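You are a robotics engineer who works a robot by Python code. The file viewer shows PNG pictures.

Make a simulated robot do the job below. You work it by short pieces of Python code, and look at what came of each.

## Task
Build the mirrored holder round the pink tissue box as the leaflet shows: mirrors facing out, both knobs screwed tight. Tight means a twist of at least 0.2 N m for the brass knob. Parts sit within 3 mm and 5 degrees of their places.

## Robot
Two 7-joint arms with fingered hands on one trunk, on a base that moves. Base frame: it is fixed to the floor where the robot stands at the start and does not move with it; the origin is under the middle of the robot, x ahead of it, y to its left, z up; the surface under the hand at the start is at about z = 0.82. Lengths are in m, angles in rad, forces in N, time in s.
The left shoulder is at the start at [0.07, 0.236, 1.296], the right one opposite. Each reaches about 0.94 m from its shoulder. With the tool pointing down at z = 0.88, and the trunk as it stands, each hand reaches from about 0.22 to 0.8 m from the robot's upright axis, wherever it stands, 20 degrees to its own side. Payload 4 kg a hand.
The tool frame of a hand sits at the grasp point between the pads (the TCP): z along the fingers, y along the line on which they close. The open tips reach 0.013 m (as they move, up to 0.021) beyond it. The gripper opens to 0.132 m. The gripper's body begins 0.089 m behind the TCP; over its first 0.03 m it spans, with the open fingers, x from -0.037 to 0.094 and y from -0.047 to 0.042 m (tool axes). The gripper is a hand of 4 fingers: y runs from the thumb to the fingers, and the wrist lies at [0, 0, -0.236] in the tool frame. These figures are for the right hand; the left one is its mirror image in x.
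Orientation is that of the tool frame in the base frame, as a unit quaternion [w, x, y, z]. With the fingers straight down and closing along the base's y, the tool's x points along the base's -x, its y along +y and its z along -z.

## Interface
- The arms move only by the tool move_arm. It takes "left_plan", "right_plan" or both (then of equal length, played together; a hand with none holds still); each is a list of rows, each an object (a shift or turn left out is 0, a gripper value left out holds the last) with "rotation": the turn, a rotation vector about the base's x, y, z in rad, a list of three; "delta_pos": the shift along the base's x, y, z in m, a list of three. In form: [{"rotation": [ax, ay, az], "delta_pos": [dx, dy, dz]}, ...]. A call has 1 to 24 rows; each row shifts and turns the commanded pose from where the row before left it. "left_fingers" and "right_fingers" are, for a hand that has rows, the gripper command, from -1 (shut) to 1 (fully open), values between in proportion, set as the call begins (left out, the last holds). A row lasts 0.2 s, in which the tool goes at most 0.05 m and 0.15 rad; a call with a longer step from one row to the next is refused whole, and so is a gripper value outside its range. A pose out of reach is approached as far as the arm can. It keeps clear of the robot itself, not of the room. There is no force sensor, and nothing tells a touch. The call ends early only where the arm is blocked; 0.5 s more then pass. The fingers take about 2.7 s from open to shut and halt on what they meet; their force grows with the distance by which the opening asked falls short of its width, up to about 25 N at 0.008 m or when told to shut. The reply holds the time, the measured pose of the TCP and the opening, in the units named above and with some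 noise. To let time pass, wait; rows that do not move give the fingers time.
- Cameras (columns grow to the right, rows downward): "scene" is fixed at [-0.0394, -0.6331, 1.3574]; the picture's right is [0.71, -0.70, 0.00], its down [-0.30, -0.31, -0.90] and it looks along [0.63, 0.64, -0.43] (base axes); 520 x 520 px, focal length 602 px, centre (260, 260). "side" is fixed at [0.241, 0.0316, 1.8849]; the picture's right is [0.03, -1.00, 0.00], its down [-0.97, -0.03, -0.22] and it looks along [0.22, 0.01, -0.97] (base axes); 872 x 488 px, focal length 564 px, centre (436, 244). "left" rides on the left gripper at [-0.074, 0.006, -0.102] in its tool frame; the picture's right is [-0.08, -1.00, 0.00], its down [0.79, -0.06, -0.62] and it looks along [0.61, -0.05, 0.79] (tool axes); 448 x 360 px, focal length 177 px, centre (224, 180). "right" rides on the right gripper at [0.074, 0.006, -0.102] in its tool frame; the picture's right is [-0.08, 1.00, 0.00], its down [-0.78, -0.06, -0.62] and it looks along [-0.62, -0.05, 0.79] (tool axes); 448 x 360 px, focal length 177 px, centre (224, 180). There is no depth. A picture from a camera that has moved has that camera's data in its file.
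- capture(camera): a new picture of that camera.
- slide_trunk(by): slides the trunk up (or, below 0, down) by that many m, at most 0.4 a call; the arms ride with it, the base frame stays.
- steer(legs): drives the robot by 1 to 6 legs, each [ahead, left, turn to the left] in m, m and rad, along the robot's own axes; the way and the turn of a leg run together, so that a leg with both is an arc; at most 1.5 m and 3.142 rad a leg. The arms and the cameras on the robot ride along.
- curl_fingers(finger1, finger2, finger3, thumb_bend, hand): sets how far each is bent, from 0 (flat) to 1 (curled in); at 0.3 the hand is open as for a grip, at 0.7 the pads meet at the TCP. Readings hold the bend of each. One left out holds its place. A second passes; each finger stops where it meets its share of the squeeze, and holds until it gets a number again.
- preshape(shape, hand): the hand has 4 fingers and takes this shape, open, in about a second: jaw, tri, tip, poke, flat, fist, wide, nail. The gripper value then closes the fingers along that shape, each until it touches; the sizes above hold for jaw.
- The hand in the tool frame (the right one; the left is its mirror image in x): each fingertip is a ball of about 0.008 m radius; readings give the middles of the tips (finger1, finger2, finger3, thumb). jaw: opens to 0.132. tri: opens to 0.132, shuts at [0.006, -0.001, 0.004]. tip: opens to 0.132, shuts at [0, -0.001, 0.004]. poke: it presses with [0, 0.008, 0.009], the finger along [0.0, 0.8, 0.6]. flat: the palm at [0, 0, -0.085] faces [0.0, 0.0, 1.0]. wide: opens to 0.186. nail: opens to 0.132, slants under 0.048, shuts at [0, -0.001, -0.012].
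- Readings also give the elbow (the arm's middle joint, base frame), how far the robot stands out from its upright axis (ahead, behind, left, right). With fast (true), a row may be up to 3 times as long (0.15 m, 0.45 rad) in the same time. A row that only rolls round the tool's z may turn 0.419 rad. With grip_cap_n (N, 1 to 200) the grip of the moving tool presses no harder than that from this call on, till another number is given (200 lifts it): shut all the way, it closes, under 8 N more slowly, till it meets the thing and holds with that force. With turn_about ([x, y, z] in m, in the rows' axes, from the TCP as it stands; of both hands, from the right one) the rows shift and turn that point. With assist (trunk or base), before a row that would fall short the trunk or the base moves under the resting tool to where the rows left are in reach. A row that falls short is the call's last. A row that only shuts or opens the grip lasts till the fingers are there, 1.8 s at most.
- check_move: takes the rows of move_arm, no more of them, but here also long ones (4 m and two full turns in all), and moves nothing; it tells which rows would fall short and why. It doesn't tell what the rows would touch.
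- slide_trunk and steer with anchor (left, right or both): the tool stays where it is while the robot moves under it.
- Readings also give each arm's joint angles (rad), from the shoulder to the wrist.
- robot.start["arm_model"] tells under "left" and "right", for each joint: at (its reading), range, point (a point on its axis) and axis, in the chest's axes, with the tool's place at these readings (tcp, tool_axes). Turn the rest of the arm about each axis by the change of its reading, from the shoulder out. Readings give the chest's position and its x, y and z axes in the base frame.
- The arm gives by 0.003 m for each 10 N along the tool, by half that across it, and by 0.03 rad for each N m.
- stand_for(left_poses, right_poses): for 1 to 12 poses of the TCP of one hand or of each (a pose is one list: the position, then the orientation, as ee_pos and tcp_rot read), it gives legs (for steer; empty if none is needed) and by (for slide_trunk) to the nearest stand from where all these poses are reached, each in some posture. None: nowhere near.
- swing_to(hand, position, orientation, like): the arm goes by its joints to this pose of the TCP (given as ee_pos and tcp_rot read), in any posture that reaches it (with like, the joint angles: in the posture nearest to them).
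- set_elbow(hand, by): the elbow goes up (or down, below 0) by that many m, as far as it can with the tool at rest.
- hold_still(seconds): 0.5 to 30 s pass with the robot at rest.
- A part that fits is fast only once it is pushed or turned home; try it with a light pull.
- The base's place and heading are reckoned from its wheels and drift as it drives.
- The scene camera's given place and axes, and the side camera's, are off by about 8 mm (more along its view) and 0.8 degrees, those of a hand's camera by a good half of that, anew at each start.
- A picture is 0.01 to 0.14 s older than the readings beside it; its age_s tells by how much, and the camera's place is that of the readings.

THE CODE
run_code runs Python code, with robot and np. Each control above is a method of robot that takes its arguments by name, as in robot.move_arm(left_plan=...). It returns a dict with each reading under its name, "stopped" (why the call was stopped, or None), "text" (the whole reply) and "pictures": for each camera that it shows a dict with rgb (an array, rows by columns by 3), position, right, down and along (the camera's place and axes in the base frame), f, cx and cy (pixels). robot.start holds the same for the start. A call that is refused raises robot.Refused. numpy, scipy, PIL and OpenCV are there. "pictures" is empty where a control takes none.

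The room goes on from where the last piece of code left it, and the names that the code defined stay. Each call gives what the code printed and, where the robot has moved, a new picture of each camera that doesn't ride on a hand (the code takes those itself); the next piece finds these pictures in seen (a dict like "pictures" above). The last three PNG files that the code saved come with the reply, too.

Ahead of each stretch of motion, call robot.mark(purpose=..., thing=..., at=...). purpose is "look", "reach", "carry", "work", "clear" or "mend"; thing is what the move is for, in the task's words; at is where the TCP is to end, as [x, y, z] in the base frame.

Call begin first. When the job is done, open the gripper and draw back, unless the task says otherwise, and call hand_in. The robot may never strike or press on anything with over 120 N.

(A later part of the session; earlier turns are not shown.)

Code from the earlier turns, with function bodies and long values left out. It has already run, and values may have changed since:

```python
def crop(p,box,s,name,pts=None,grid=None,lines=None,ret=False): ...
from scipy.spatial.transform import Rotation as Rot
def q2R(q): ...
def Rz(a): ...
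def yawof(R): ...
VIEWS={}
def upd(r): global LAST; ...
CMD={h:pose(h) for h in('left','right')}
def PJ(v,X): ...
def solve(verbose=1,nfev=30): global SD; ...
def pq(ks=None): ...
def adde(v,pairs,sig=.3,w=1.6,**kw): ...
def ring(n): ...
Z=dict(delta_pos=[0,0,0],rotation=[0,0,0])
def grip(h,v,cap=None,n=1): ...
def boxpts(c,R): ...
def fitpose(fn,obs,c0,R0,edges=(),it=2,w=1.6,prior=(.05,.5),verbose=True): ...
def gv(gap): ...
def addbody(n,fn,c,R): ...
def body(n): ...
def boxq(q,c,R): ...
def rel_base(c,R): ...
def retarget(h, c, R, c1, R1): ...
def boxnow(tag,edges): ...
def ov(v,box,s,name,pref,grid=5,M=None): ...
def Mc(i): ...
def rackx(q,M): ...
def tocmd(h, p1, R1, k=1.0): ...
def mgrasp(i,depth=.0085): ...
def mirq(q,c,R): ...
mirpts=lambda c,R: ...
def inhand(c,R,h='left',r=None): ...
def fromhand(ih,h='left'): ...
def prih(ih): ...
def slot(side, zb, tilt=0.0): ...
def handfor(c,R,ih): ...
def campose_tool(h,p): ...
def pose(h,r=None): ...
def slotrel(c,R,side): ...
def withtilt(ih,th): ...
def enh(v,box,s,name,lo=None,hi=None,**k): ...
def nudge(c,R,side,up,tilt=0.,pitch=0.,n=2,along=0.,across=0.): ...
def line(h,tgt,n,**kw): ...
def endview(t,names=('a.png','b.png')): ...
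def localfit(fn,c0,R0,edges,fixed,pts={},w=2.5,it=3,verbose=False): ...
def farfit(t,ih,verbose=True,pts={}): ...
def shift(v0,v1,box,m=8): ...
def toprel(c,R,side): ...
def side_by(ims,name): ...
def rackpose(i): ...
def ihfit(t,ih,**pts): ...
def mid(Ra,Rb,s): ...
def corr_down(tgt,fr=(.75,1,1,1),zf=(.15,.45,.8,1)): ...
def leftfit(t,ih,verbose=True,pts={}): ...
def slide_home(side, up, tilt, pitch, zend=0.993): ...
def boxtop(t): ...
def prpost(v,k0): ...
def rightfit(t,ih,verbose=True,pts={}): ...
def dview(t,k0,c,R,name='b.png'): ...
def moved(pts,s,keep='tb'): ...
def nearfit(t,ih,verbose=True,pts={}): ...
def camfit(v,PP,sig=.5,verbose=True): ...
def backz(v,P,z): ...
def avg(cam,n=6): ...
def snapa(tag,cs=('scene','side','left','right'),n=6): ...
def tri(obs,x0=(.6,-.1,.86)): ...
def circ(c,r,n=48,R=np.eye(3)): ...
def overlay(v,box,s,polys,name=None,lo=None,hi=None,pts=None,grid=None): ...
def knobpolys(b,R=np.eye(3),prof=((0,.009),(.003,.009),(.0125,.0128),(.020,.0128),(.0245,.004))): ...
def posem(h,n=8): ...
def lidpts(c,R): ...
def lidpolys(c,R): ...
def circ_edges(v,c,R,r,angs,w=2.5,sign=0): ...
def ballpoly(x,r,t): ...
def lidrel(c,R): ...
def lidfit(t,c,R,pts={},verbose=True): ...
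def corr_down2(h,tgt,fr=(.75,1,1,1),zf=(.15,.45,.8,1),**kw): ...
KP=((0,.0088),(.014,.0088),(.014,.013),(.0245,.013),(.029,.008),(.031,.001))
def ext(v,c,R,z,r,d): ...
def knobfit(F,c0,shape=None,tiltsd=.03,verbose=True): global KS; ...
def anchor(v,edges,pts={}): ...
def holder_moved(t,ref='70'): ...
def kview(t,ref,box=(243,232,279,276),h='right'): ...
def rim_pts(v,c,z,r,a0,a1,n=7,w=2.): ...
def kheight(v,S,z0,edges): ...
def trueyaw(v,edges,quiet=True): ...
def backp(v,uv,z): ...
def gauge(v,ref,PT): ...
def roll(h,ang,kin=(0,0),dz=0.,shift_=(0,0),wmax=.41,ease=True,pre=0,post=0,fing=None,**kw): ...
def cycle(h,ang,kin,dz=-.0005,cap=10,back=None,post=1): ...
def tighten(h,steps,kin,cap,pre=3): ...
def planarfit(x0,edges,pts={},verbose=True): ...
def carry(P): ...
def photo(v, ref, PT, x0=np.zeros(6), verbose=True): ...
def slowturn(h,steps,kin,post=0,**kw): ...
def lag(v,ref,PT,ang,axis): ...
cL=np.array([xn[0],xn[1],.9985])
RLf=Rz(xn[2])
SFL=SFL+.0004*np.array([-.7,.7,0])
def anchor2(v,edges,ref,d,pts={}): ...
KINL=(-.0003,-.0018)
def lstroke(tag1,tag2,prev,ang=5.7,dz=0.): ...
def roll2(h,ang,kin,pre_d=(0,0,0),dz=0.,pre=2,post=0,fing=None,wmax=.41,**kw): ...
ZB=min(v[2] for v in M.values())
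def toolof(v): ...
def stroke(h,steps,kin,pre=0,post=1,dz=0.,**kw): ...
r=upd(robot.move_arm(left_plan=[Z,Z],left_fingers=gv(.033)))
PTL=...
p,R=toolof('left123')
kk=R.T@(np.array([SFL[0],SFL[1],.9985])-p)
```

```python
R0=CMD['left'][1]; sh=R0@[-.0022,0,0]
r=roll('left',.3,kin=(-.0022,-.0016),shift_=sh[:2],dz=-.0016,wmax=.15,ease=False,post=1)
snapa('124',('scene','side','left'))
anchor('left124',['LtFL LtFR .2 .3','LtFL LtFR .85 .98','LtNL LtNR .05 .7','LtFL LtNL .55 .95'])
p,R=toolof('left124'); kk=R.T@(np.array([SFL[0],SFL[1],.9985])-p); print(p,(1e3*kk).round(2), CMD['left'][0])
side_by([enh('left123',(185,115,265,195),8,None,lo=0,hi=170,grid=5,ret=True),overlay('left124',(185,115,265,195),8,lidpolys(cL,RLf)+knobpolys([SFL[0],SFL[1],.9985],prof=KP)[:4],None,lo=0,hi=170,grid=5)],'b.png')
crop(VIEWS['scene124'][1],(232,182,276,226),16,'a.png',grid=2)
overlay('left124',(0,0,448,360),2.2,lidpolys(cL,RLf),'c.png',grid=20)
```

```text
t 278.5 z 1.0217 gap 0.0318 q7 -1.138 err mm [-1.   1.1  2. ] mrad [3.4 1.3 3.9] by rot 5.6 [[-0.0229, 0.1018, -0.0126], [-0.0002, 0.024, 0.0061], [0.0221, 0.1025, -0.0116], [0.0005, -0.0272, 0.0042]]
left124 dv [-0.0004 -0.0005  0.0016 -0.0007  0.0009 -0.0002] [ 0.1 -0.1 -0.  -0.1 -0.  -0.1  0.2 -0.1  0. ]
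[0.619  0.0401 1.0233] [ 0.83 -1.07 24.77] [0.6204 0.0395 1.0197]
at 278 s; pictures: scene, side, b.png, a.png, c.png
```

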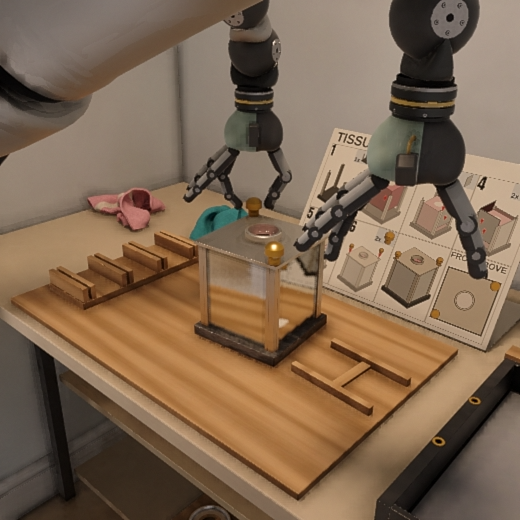

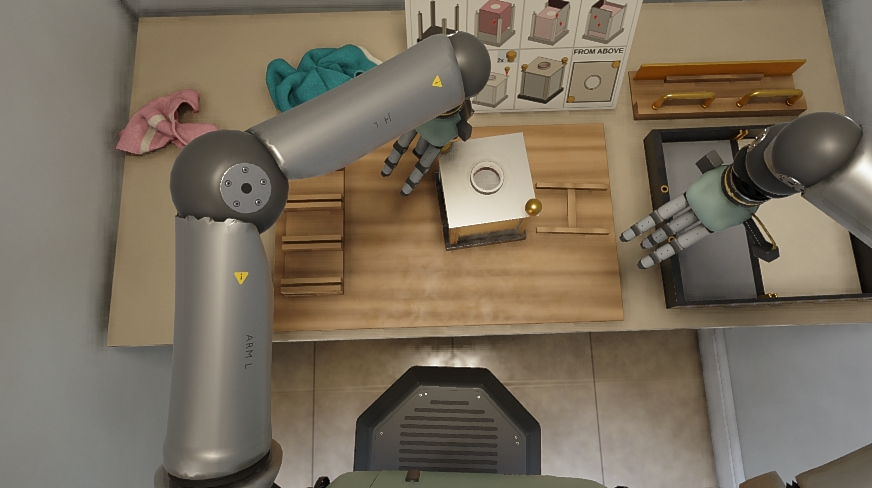

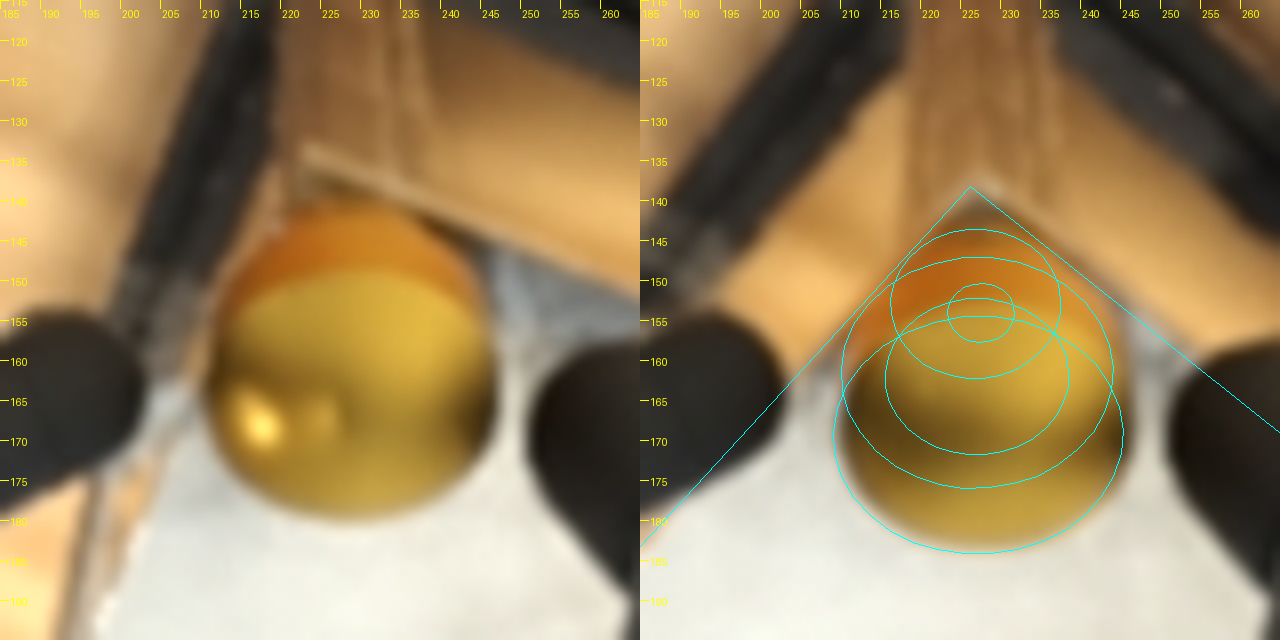

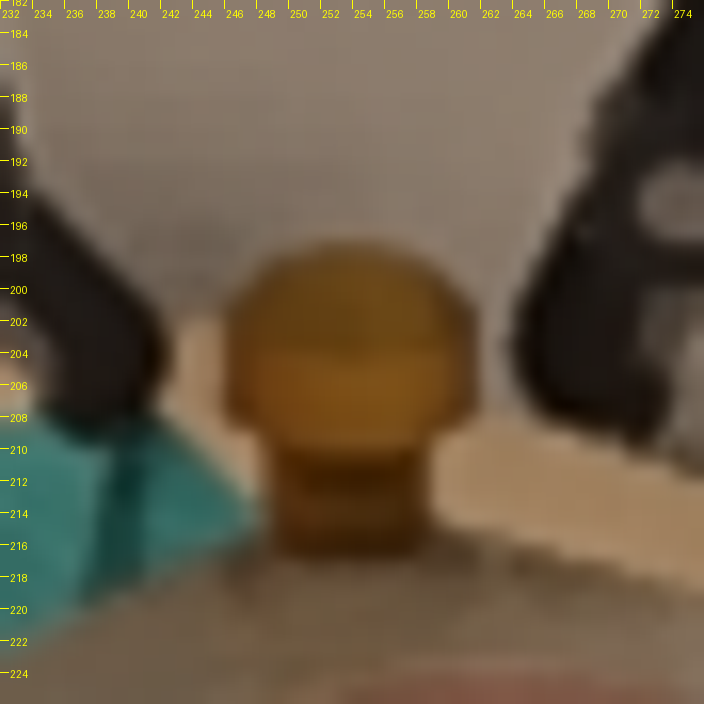

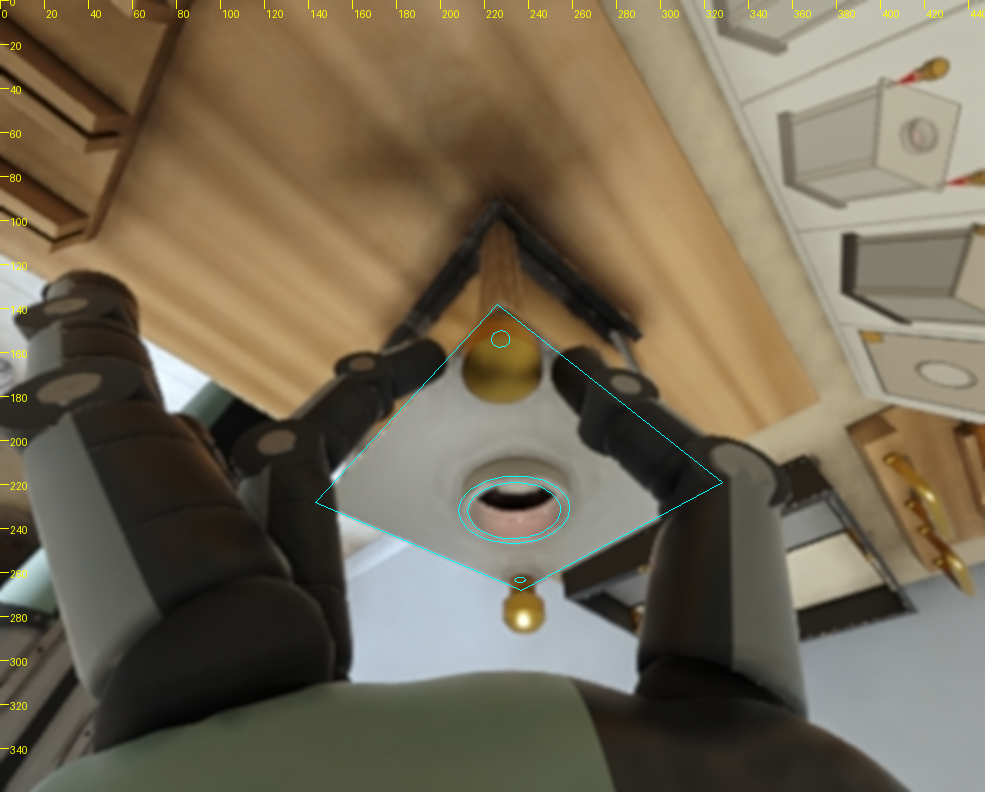

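```python
KT=(.0002,-.0018)
r=upd(robot.move_arm(left_plan=[Z]*3,left_fingers=gv(.016),grip_cap_n=20)); print(r['clock'],r['left_finger_gap'],r['left_fingertips'])
snapa('125',('scene','side','left')); holder_moved('125','96')
r=stroke('left',[.025,.03,.02,.01],KT,post=1)
snapa('126',('scene','side','left')); holder_moved('126','96')
PTL=[((5,5,65,110),ZB+.012),((345,60,445,180),'leaf'),((385,185,445,260),.85),((200,200,270,255),1.003),((185,88,290,135),.85),((100,10,260,70),ZB)]
x=lag('left126','left125',PTL,-.085,SFL[:2])
side_by([enh('left125',(185,115,265,195),8,None,lo=0,hi=170,grid=5,ret=True),enh('left126',(185,115,265,195),8,None,lo=0,hi=170,grid=5,ret=True)],'b.png')
side_by([crop(VIEWS['scene125'][1],(232,182,276,226),16,None,grid=2,ret=True),crop(VIEWS['scene126'][1],(232,182,276,226),16,None,grid=2,ret=True)],'a.png')
```

```text
280.2 0.0217 [[-0.0231, 0.084, 0.0], [0.0001, 0.0186, 0.0053], [0.0227, 0.0847, 0.0014], [-0.0001, -0.0208, 0.0038]]
holder px: scene base near [-0.02  0.05] left [-0.    0.01] right [-0.02  0.  ] side base NL [-0.05  0.08]
t 281.9 yaw 0.715 gap 0.0217 q7 -1.216 err mm [-2.2  1.1 -0.1] mrad [5.2 2.6 0.5] by rot -0.0 [[-0.0233, 0.0782, 0.004], [0.0001, 0.0186, 0.0053], [0.0229, 0.0776, 0.0034], [-0.0001, -0.0208, 0.0038]] None
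holder px: scene base near [-0.    0.07] left [-0. -0.] right [-0.04  0.  ] side base NL [-0.04  0.09]
left126 lag mrad -1.4 tilt [-0.8  2.6] axis shift mm [0.49 0.18 0.05]
at 282 s; pictures: scene, side, b.png, a.png
```

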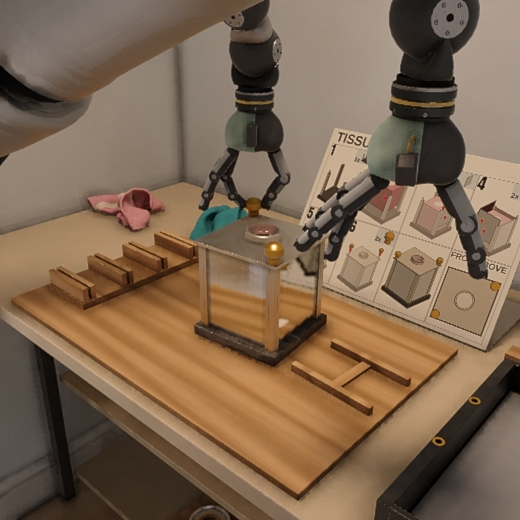

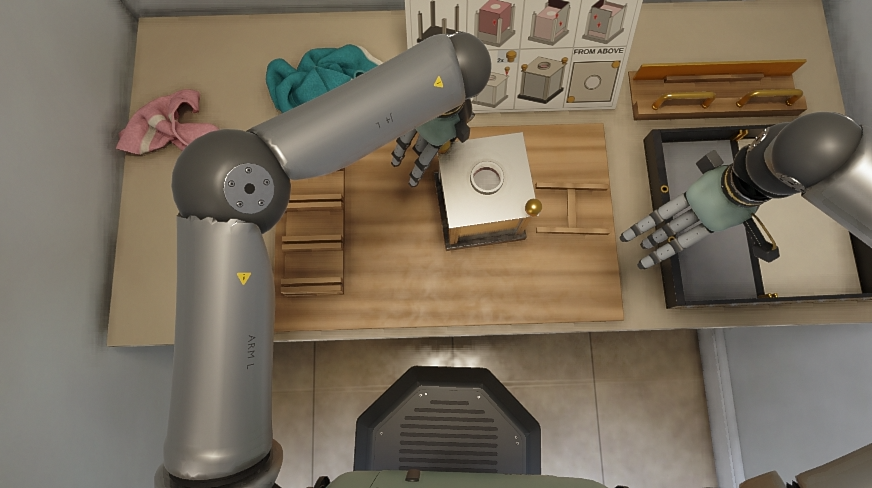

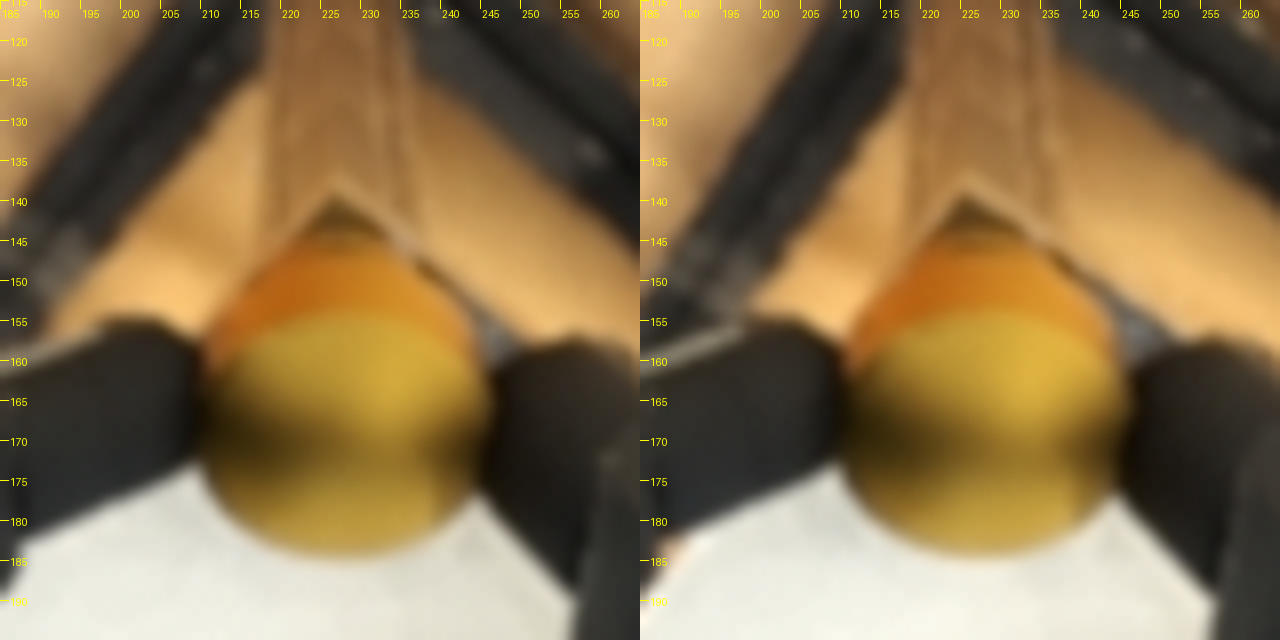

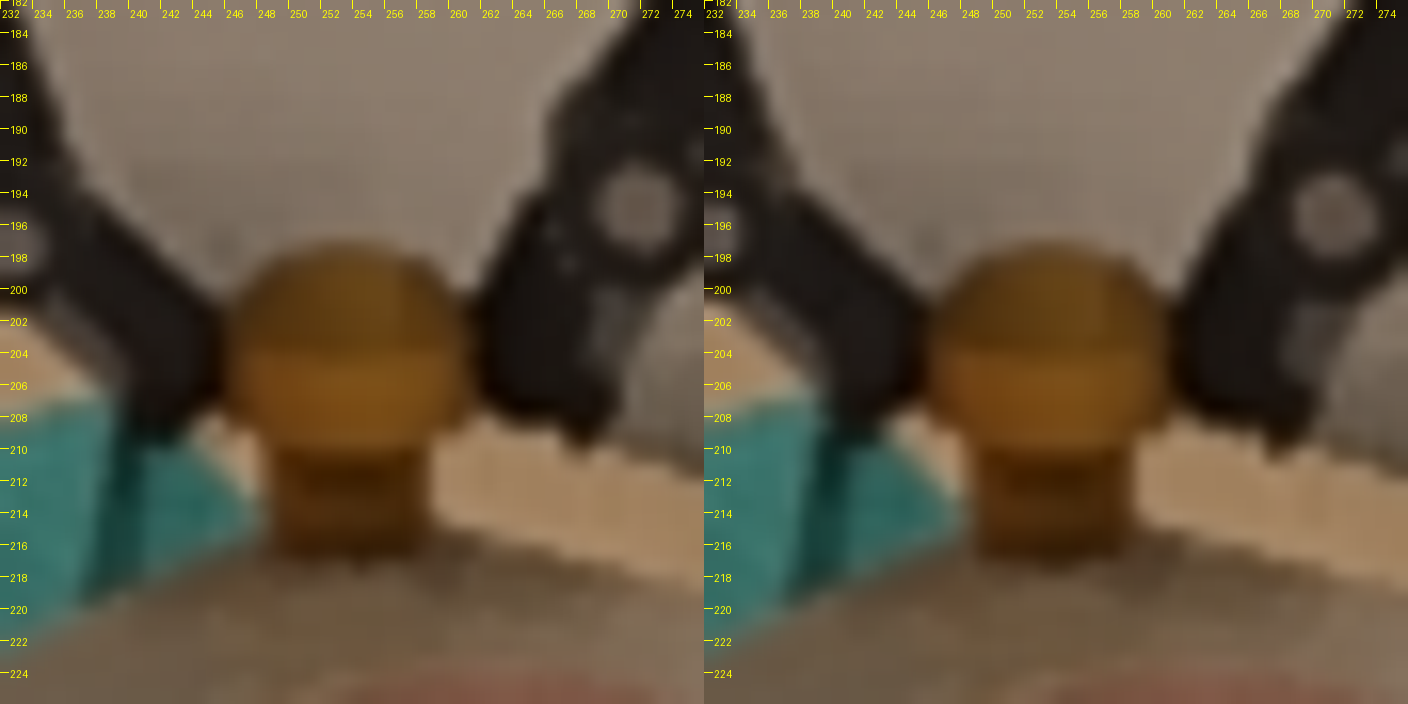

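```python
print('125 reading',1e3*(yawof(pose('left','125')[1])-.8),1e3*(yawof(q2R(VIEWS['left125'][2]['left_tcp_rot']))-.8))
r=stroke('left',[.035,.035,.02,.01],KT,post=1)
snapa('127',('scene','side','left')); holder_moved('127','96')
x=lag('left127','left126',PTL,-.1,SFL[:2])
side_by([enh('left126',(185,115,265,195),8,None,lo=0,hi=170,grid=5,ret=True),enh('left127',(185,115,265,195),8,None,lo=0,hi=170,grid=5,ret=True)],'b.png')
crop(VIEWS['left127'][1],(0,0,448,360),2.2,'c.png',grid=20)
```

```text
125 reading 3.788135652409874 1.1174067743111582
t 283.0 yaw 0.615 gap 0.0216 q7 -1.299 err mm [-1.5 -0.1  3.1] mrad [-1.4  0.3  4.8] by rot 5.1 [[-0.0233, 0.0782, 0.004], [-0.0008, 0.0169, 0.0056], [0.0229, 0.0776, 0.0034], [-0.0001, -0.0208, 0.0038]] None
holder px: scene base near [-0.02  0.06] left [-0.01  0.02] right [-0.04 -0.01] side base NL [-0.05  0.07]
left127 lag mrad 2.1 tilt [-6.7 -2.3] axis shift mm [0.37 0.12 0.23]
at 283 s; pictures: scene, side, b.png, c.png
```

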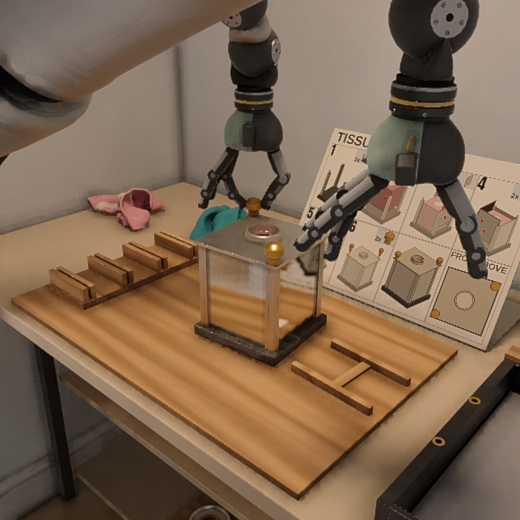

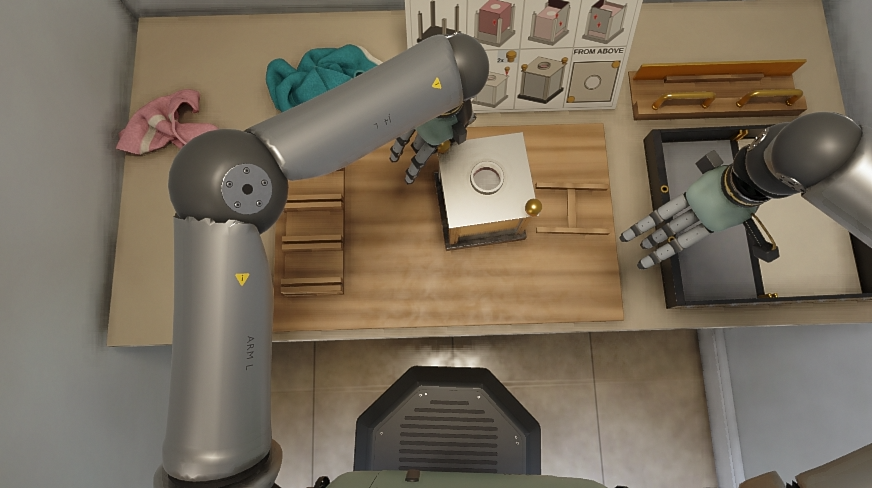

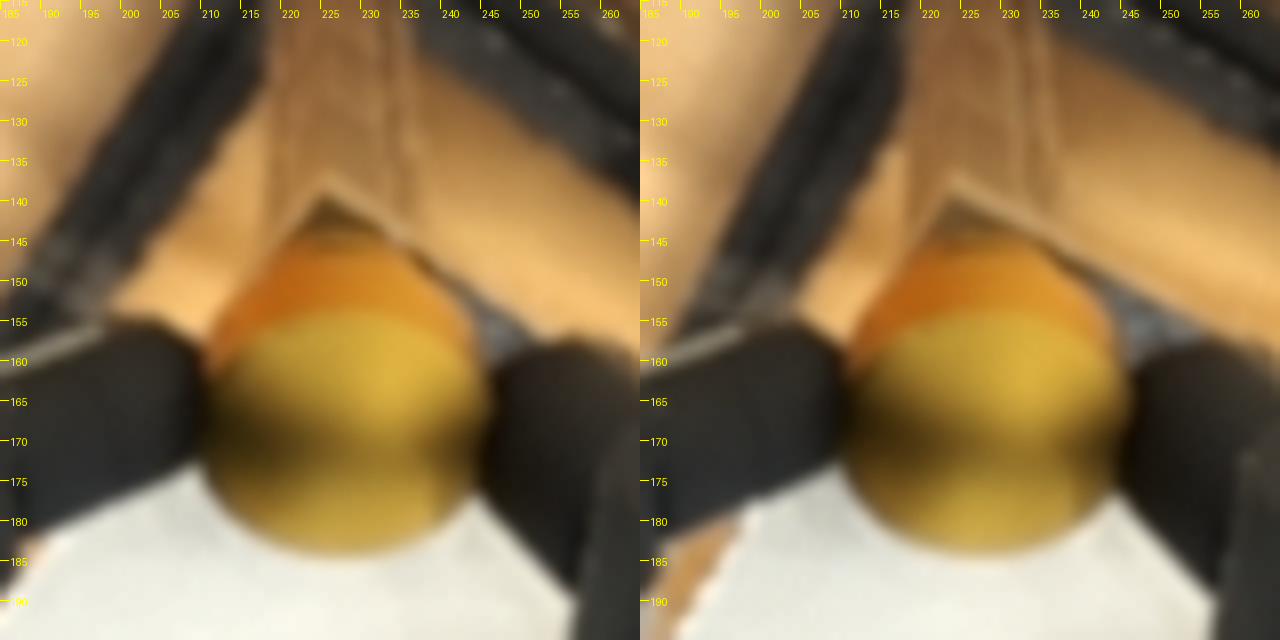

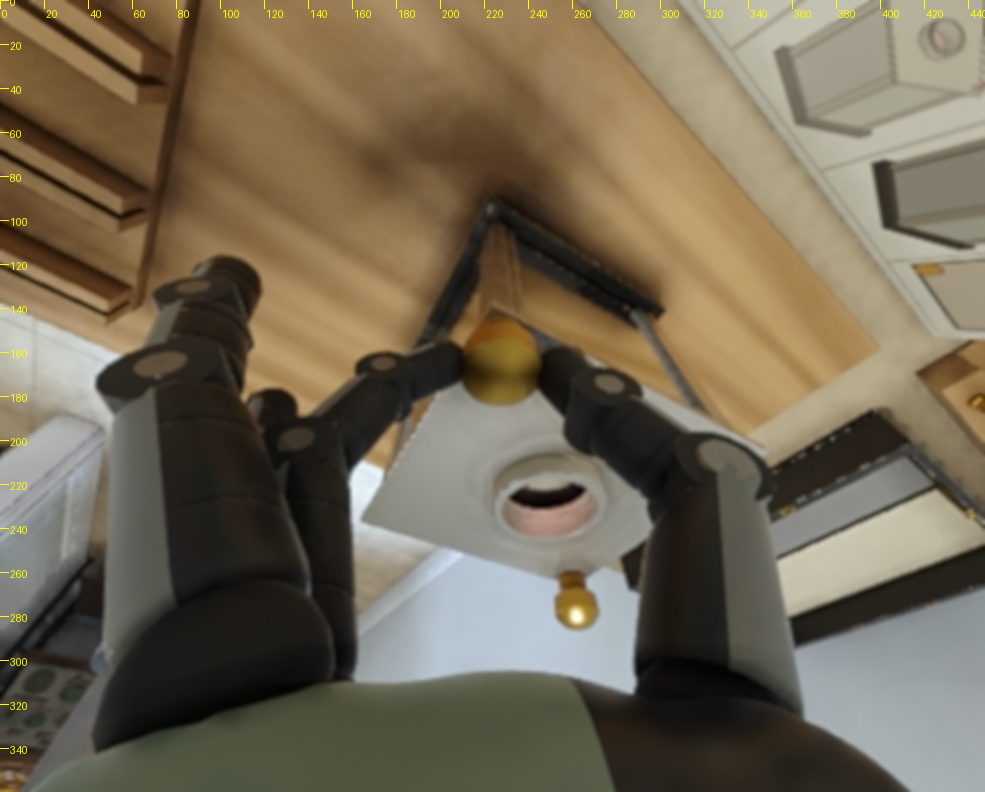

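```python
r=stroke('left',[.045,.045,.02,.01],KT,post=1)
snapa('128',('scene','side','left')); holder_moved('128','96')
PTL=[((5,5,75,115),ZB+.012),((370,5,445,125),'leaf'),((360,185,440,260),.85),((185,205,275,250),1.003),((200,88,300,135),.85),((100,10,290,70),ZB)]
x=lag('left128','left127',PTL,-.12,SFL[:2])
side_by([enh('left127',(185,115,265,195),8,None,lo=0,hi=170,grid=5,ret=True),enh('left128',(185,115,265,195),8,None,lo=0,hi=170,grid=5,ret=True)],'b.png')
crop(VIEWS['left128'][1],(0,0,448,360),2.2,'c.png',grid=20)
```

```text
t 284.1 yaw 0.495 gap 0.0214 q7 -1.407 err mm [-2.8  0.4  1.4] mrad [3.8 2.8 0.4] by rot 0.3 [[-0.0233, 0.0782, 0.004], [-0.0008, 0.0169, 0.0056], [0.0229, 0.0776, 0.0034], [-0.0001, -0.0208, 0.0038]] None
holder px: scene base near [-0.03  0.05] left [0.03 0.07] right [-0.03  0.  ] side base NL [-0.04  0.06]
left128 lag mrad 0.3 tilt [0.5 4.3] axis shift mm [ 1.01 -0.17 -0.39]
at 284 s; pictures: scene, side, b.png, c.png
```

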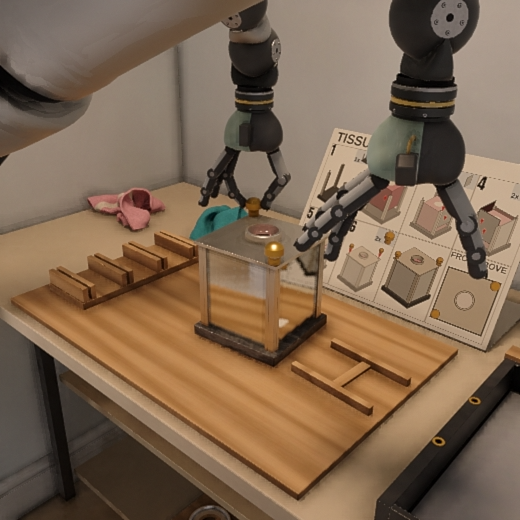

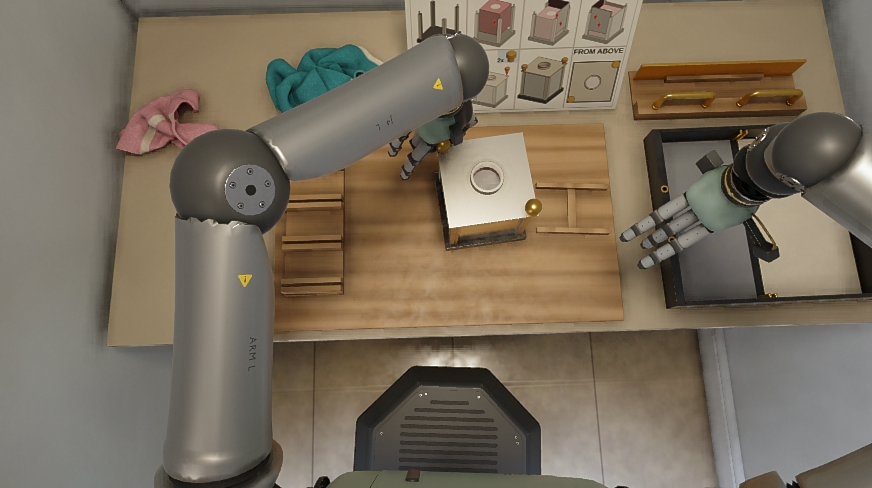

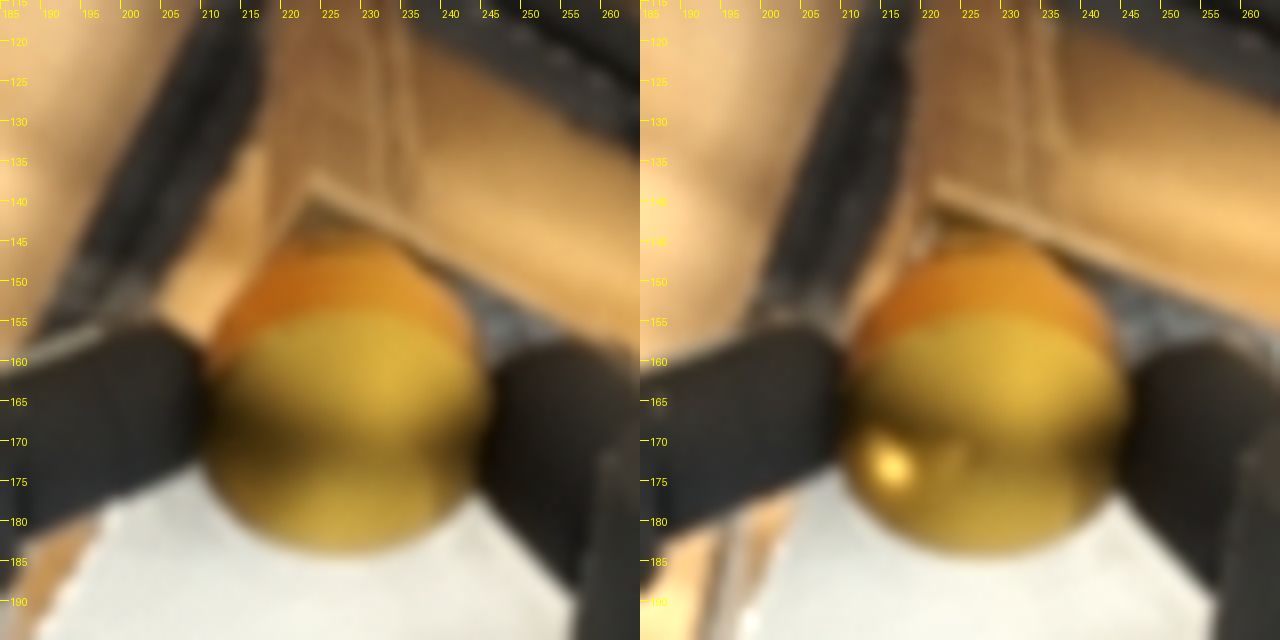

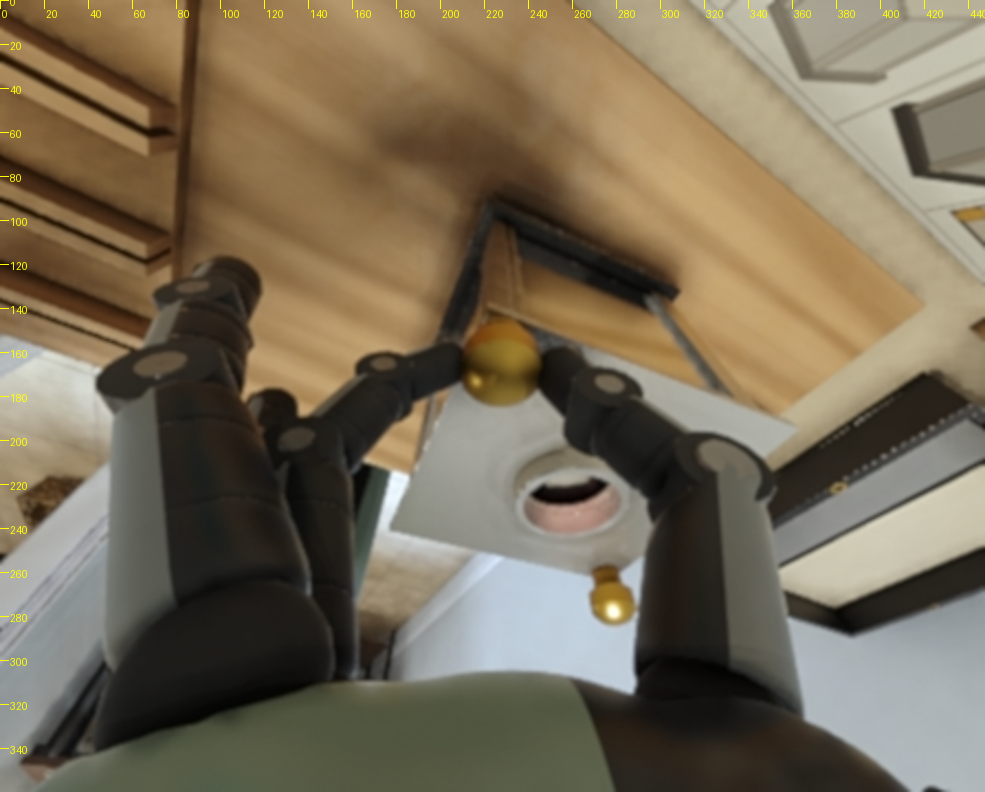

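```python
PT5=[((5,5,90,115),ZB+.012),((345,2,445,85),'leaf'),((345,170,445,215),.86),((175,205,285,245),1.0),((215,88,310,135),.85)]
for ref in ('left123','left122'):
    photo('left128',ref,PT5)
    for k in range(len(PT5)): photo('left128',ref,PT5[:k]+PT5[k+1:])
print(yawof(CMD['left'][1]))
```

```text
left128 vs left123 cam shift mm [ 3.61  0.97 -2.56] turn mrad [-3.5  2.1 -4.1] rms 0.122
left128 vs left123 cam shift mm [ 3.34  0.91 -2.35] turn mrad [-3.   2.  -3.3] rms 0.123
left128 vs left123 cam shift mm [ 2.98  0.63 -2.26] turn mrad [-2.8 -0.1 -4.5] rms 0.136
left128 vs left123 cam shift mm [ 3.71  1.07 -2.57] turn mrad [-3.9  2.5 -4.1] rms 0.117
left128 vs left123 cam shift mm [ 3.21  1.21 -2.66] turn mrad [-3.9  1.1 -3.9] rms 0.097
left128 vs left123 cam shift mm [ 3.64  0.96 -2.56] turn mrad [-3.5  2.2 -4.1] rms 0.129
left128 vs left122 cam shift mm [ 2.71  1.13 -2.32] turn mrad [-4.2  3.2 -6.3] rms 0.113
left128 vs left122 cam shift mm [ 1.64  1.04 -2.21] turn mrad [-3.7  1.2 -4.3] rms 0.107
left128 vs left122 cam shift mm [ 1.78  0.68 -1.91] turn mrad [-3.2 -0.3 -6.6] rms 0.122
left128 vs left122 cam shift mm [ 2.62  1.06 -2.31] turn mrad [-4.   2.8 -6.3] rms 0.116
left128 vs left122 cam shift mm [ 2.77  1.33 -2.46] turn mrad [-4.7  3.5 -6.2] rms 0.08
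left128 vs left122 cam shift mm [ 2.72  1.13 -2.32] turn mrad [-4.2  3.2 -6.3] rms 0.119
0.49500000000000016
at 284 s; pictures: none, as the robot has not moved
```

```python
r=stroke('left',[.1,.12,.05,.02,.01],KT,post=1)
snapa('129',('scene','side','left')); holder_moved('129','96')
PTL=[((5,5,90,115),ZB+.012),((345,2,420,60),'leaf'),((345,170,445,215),.86),((190,205,280,240),1.0),((215,88,310,135),.85),((100,10,290,70),ZB)]
PTL=[((30,5,90,100),ZB+.012),((190,205,280,240),1.003),((215,88,310,135),.85),((100,10,290,70),ZB),((310,60,420,150),ZB)]
x=lag('left129','left128',PTL,-.3,SFL[:2])
side_by([enh('left128',(185,115,265,195),8,None,lo=0,hi=170,grid=5,ret=True),enh('left129',(185,115,265,195),8,None,lo=0,hi=170,grid=5,ret=True)],'b.png')
crop(VIEWS['left129'][1],(0,0,448,360),2.2,'c.png',grid=20)
```

```text
t 285.4 yaw 0.195 gap 0.0214 q7 -1.682 err mm [-1.3  0.8  3. ] mrad [-1.9 -1.1  7.6] by rot 9.3 [[-0.0233, 0.0782, 0.004], [-0.0008, 0.0169, 0.0056], [0.0229, 0.0776, 0.0034], [-0.0001, -0.0208, 0.0038]] None
holder px: scene base near [-0.    0.06] left [0.04 0.08] right [-0.02  0.01] side base NL [-0.06  0.07]
left129 lag mrad 3.2 tilt [-33.4  53.7] axis shift mm [11.12  3.03  1.35]
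at 285 s; pictures: scene, side, b.png, c.png
```

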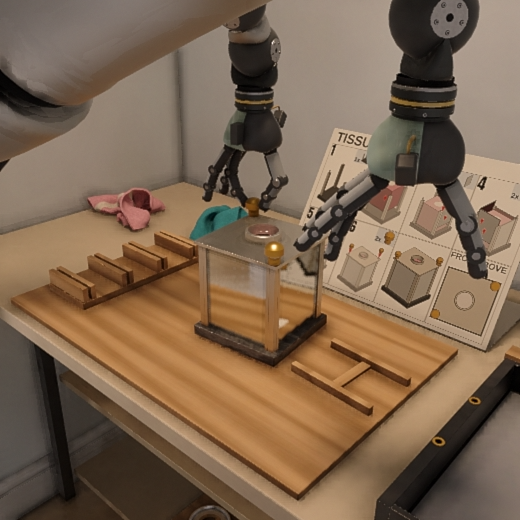

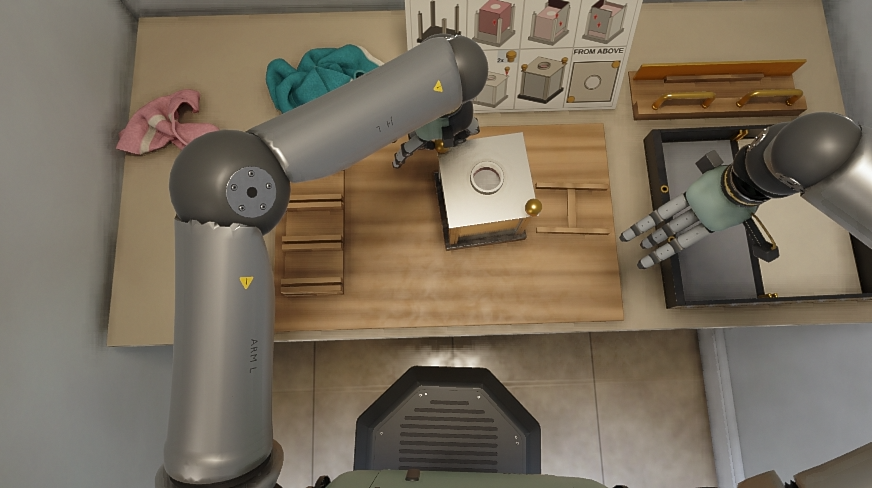

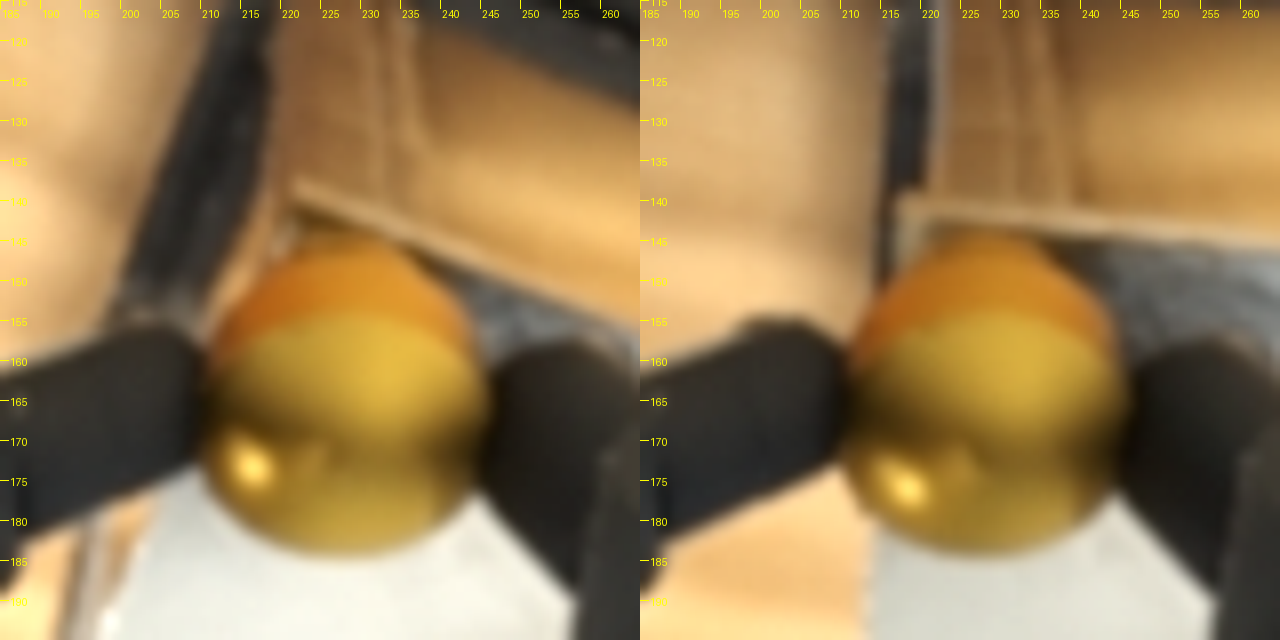

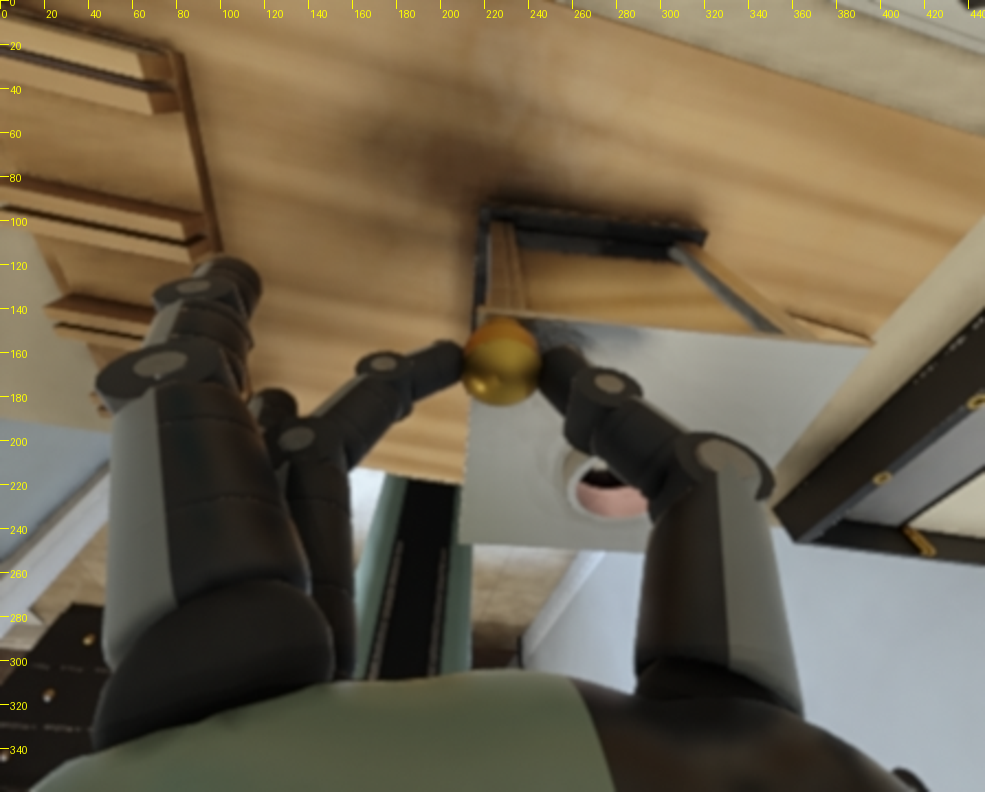

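```python
PTL=[((20,10,85,100),ZB+.012),((215,88,305,135),.85),((100,25,290,70),ZB),((300,10,400,120),ZB),((375,175,440,215),.86)]
x=lag('left129','left128',PTL,-.3,SFL[:2])
r=stroke('left',[.04,.04,.02,.01],KT,post=1)
snapa('130',('scene','side','left')); holder_moved('130','96')
PTL=[((10,30,85,112),ZB+.012),((215,88,325,122),.85),((100,10,250,75),ZB),((280,5,420,80),ZB),((385,175,440,235),.86),((172,200,225,245),.9)][:5]
x=lag('left130','left129',PTL,-.11,SFL[:2])
side_by([enh('left129',(185,115,265,195),8,None,lo=0,hi=170,grid=5,ret=True),enh('left130',(185,115,265,195),8,None,lo=0,hi=170,grid=5,ret=True)],'b.png')
crop(VIEWS['left130'][1],(0,0,448,360),2.2,'c.png',grid=20)
```

```text
left129 lag mrad 7.3 tilt [-11.6  14.4] axis shift mm [ 3.19 -0.37 -3.21]
t 286.6 yaw 0.085 gap 0.0211 q7 -1.827 err mm [-2.3 -0.6  3.2] mrad [ 4.9 -0.1  4.2] by rot 5.0 [[-0.0233, 0.0782, 0.004], [-0.0008, 0.0169, 0.0056], [0.0229, 0.0776, 0.0034], [-0.0001, -0.0208, 0.0038]] None
holder px: scene base near [0.   0.06] left [-0.    0.03] right [-0.02  0.01] side base NL [-0.05  0.07]
left130 lag mrad -1.5 tilt [3.5 9.8] axis shift mm [ 2.07  0.26 -0.56]
at 287 s; pictures: scene, side, b.png, c.png
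```

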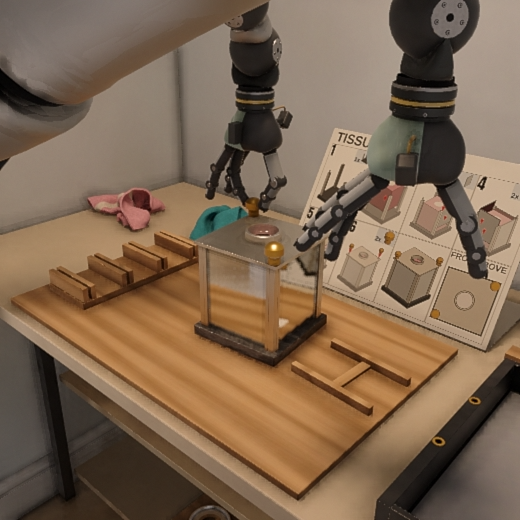

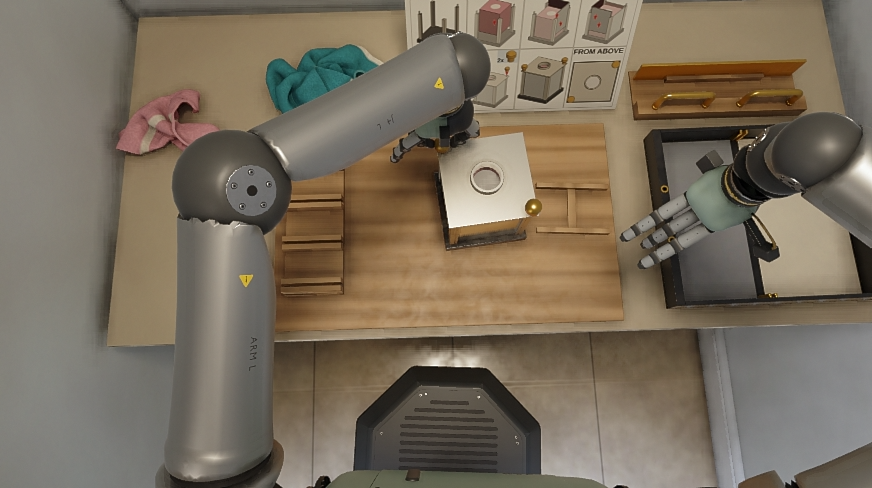

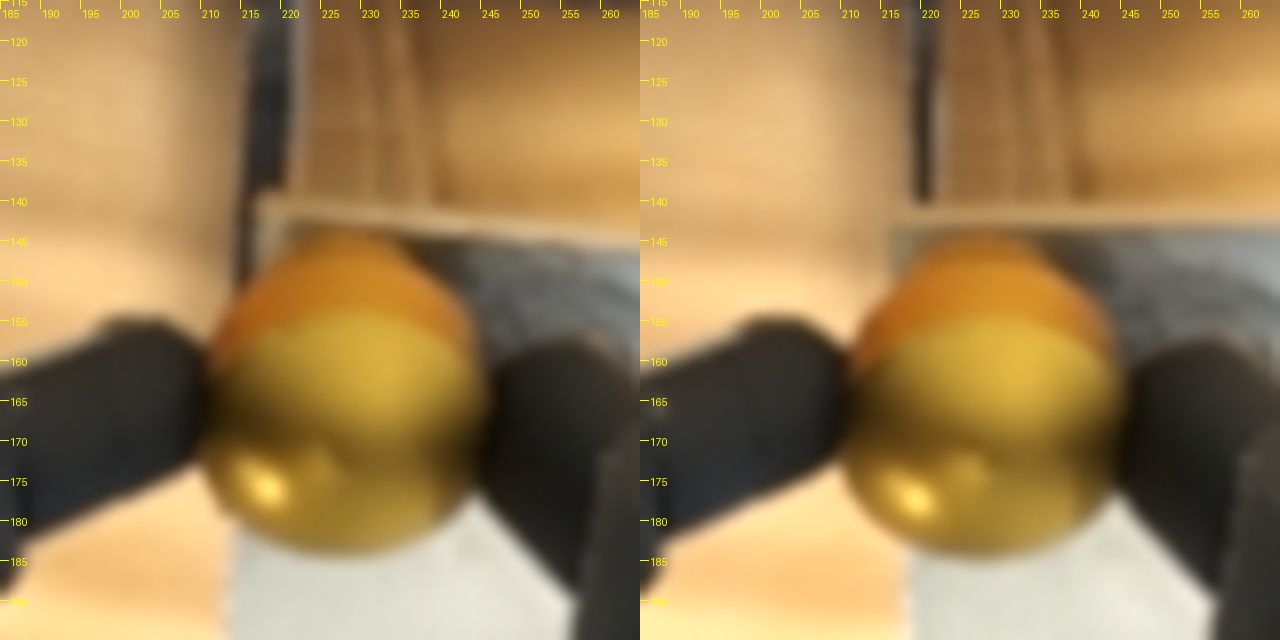

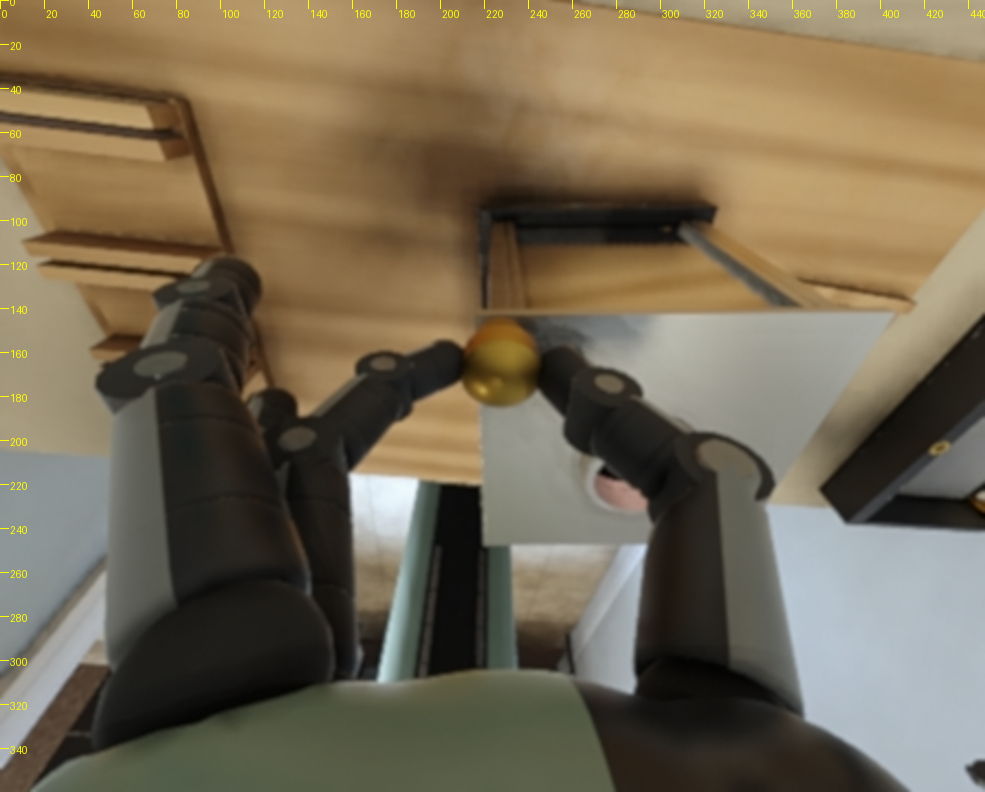

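```python
r=stroke('left',[.06,.08,.05,.02,.01],KT,post=1)
snapa('131',('scene','side','left')); holder_moved('131','96')
side_by([enh('left130',(185,115,265,195),8,None,lo=0,hi=170,grid=5,ret=True),enh('left131',(185,115,265,195),8,None,lo=0,hi=170,grid=5,ret=True)],'b.png')
crop(VIEWS['left131'][1],(0,0,448,360),2.2,'c.png',grid=20)
print('knob in hand',shift('left125','left131',(212,150,244,186)))
```

```text
t 287.9 yaw -0.135 gap 0.0205 q7 -2.032 err mm [ 1.2 -0.   1.6] mrad [ 4.5 -6.2  5.7] by rot 4.9 [[-0.0233, 0.0782, 0.004], [-0.0008, 0.0169, 0.0056], [0.0229, 0.0776, 0.0034], [-0.0001, -0.0208, 0.0038]] None
holder px: scene base near [-0.02  0.05] left [ 0.02 -0.  ] right [-0.03 -0.01] side base NL [0.01 0.09]
knob in hand [-0.272   2.4843]
at 288 s; pictures: scene, side, b.png, c.png
```

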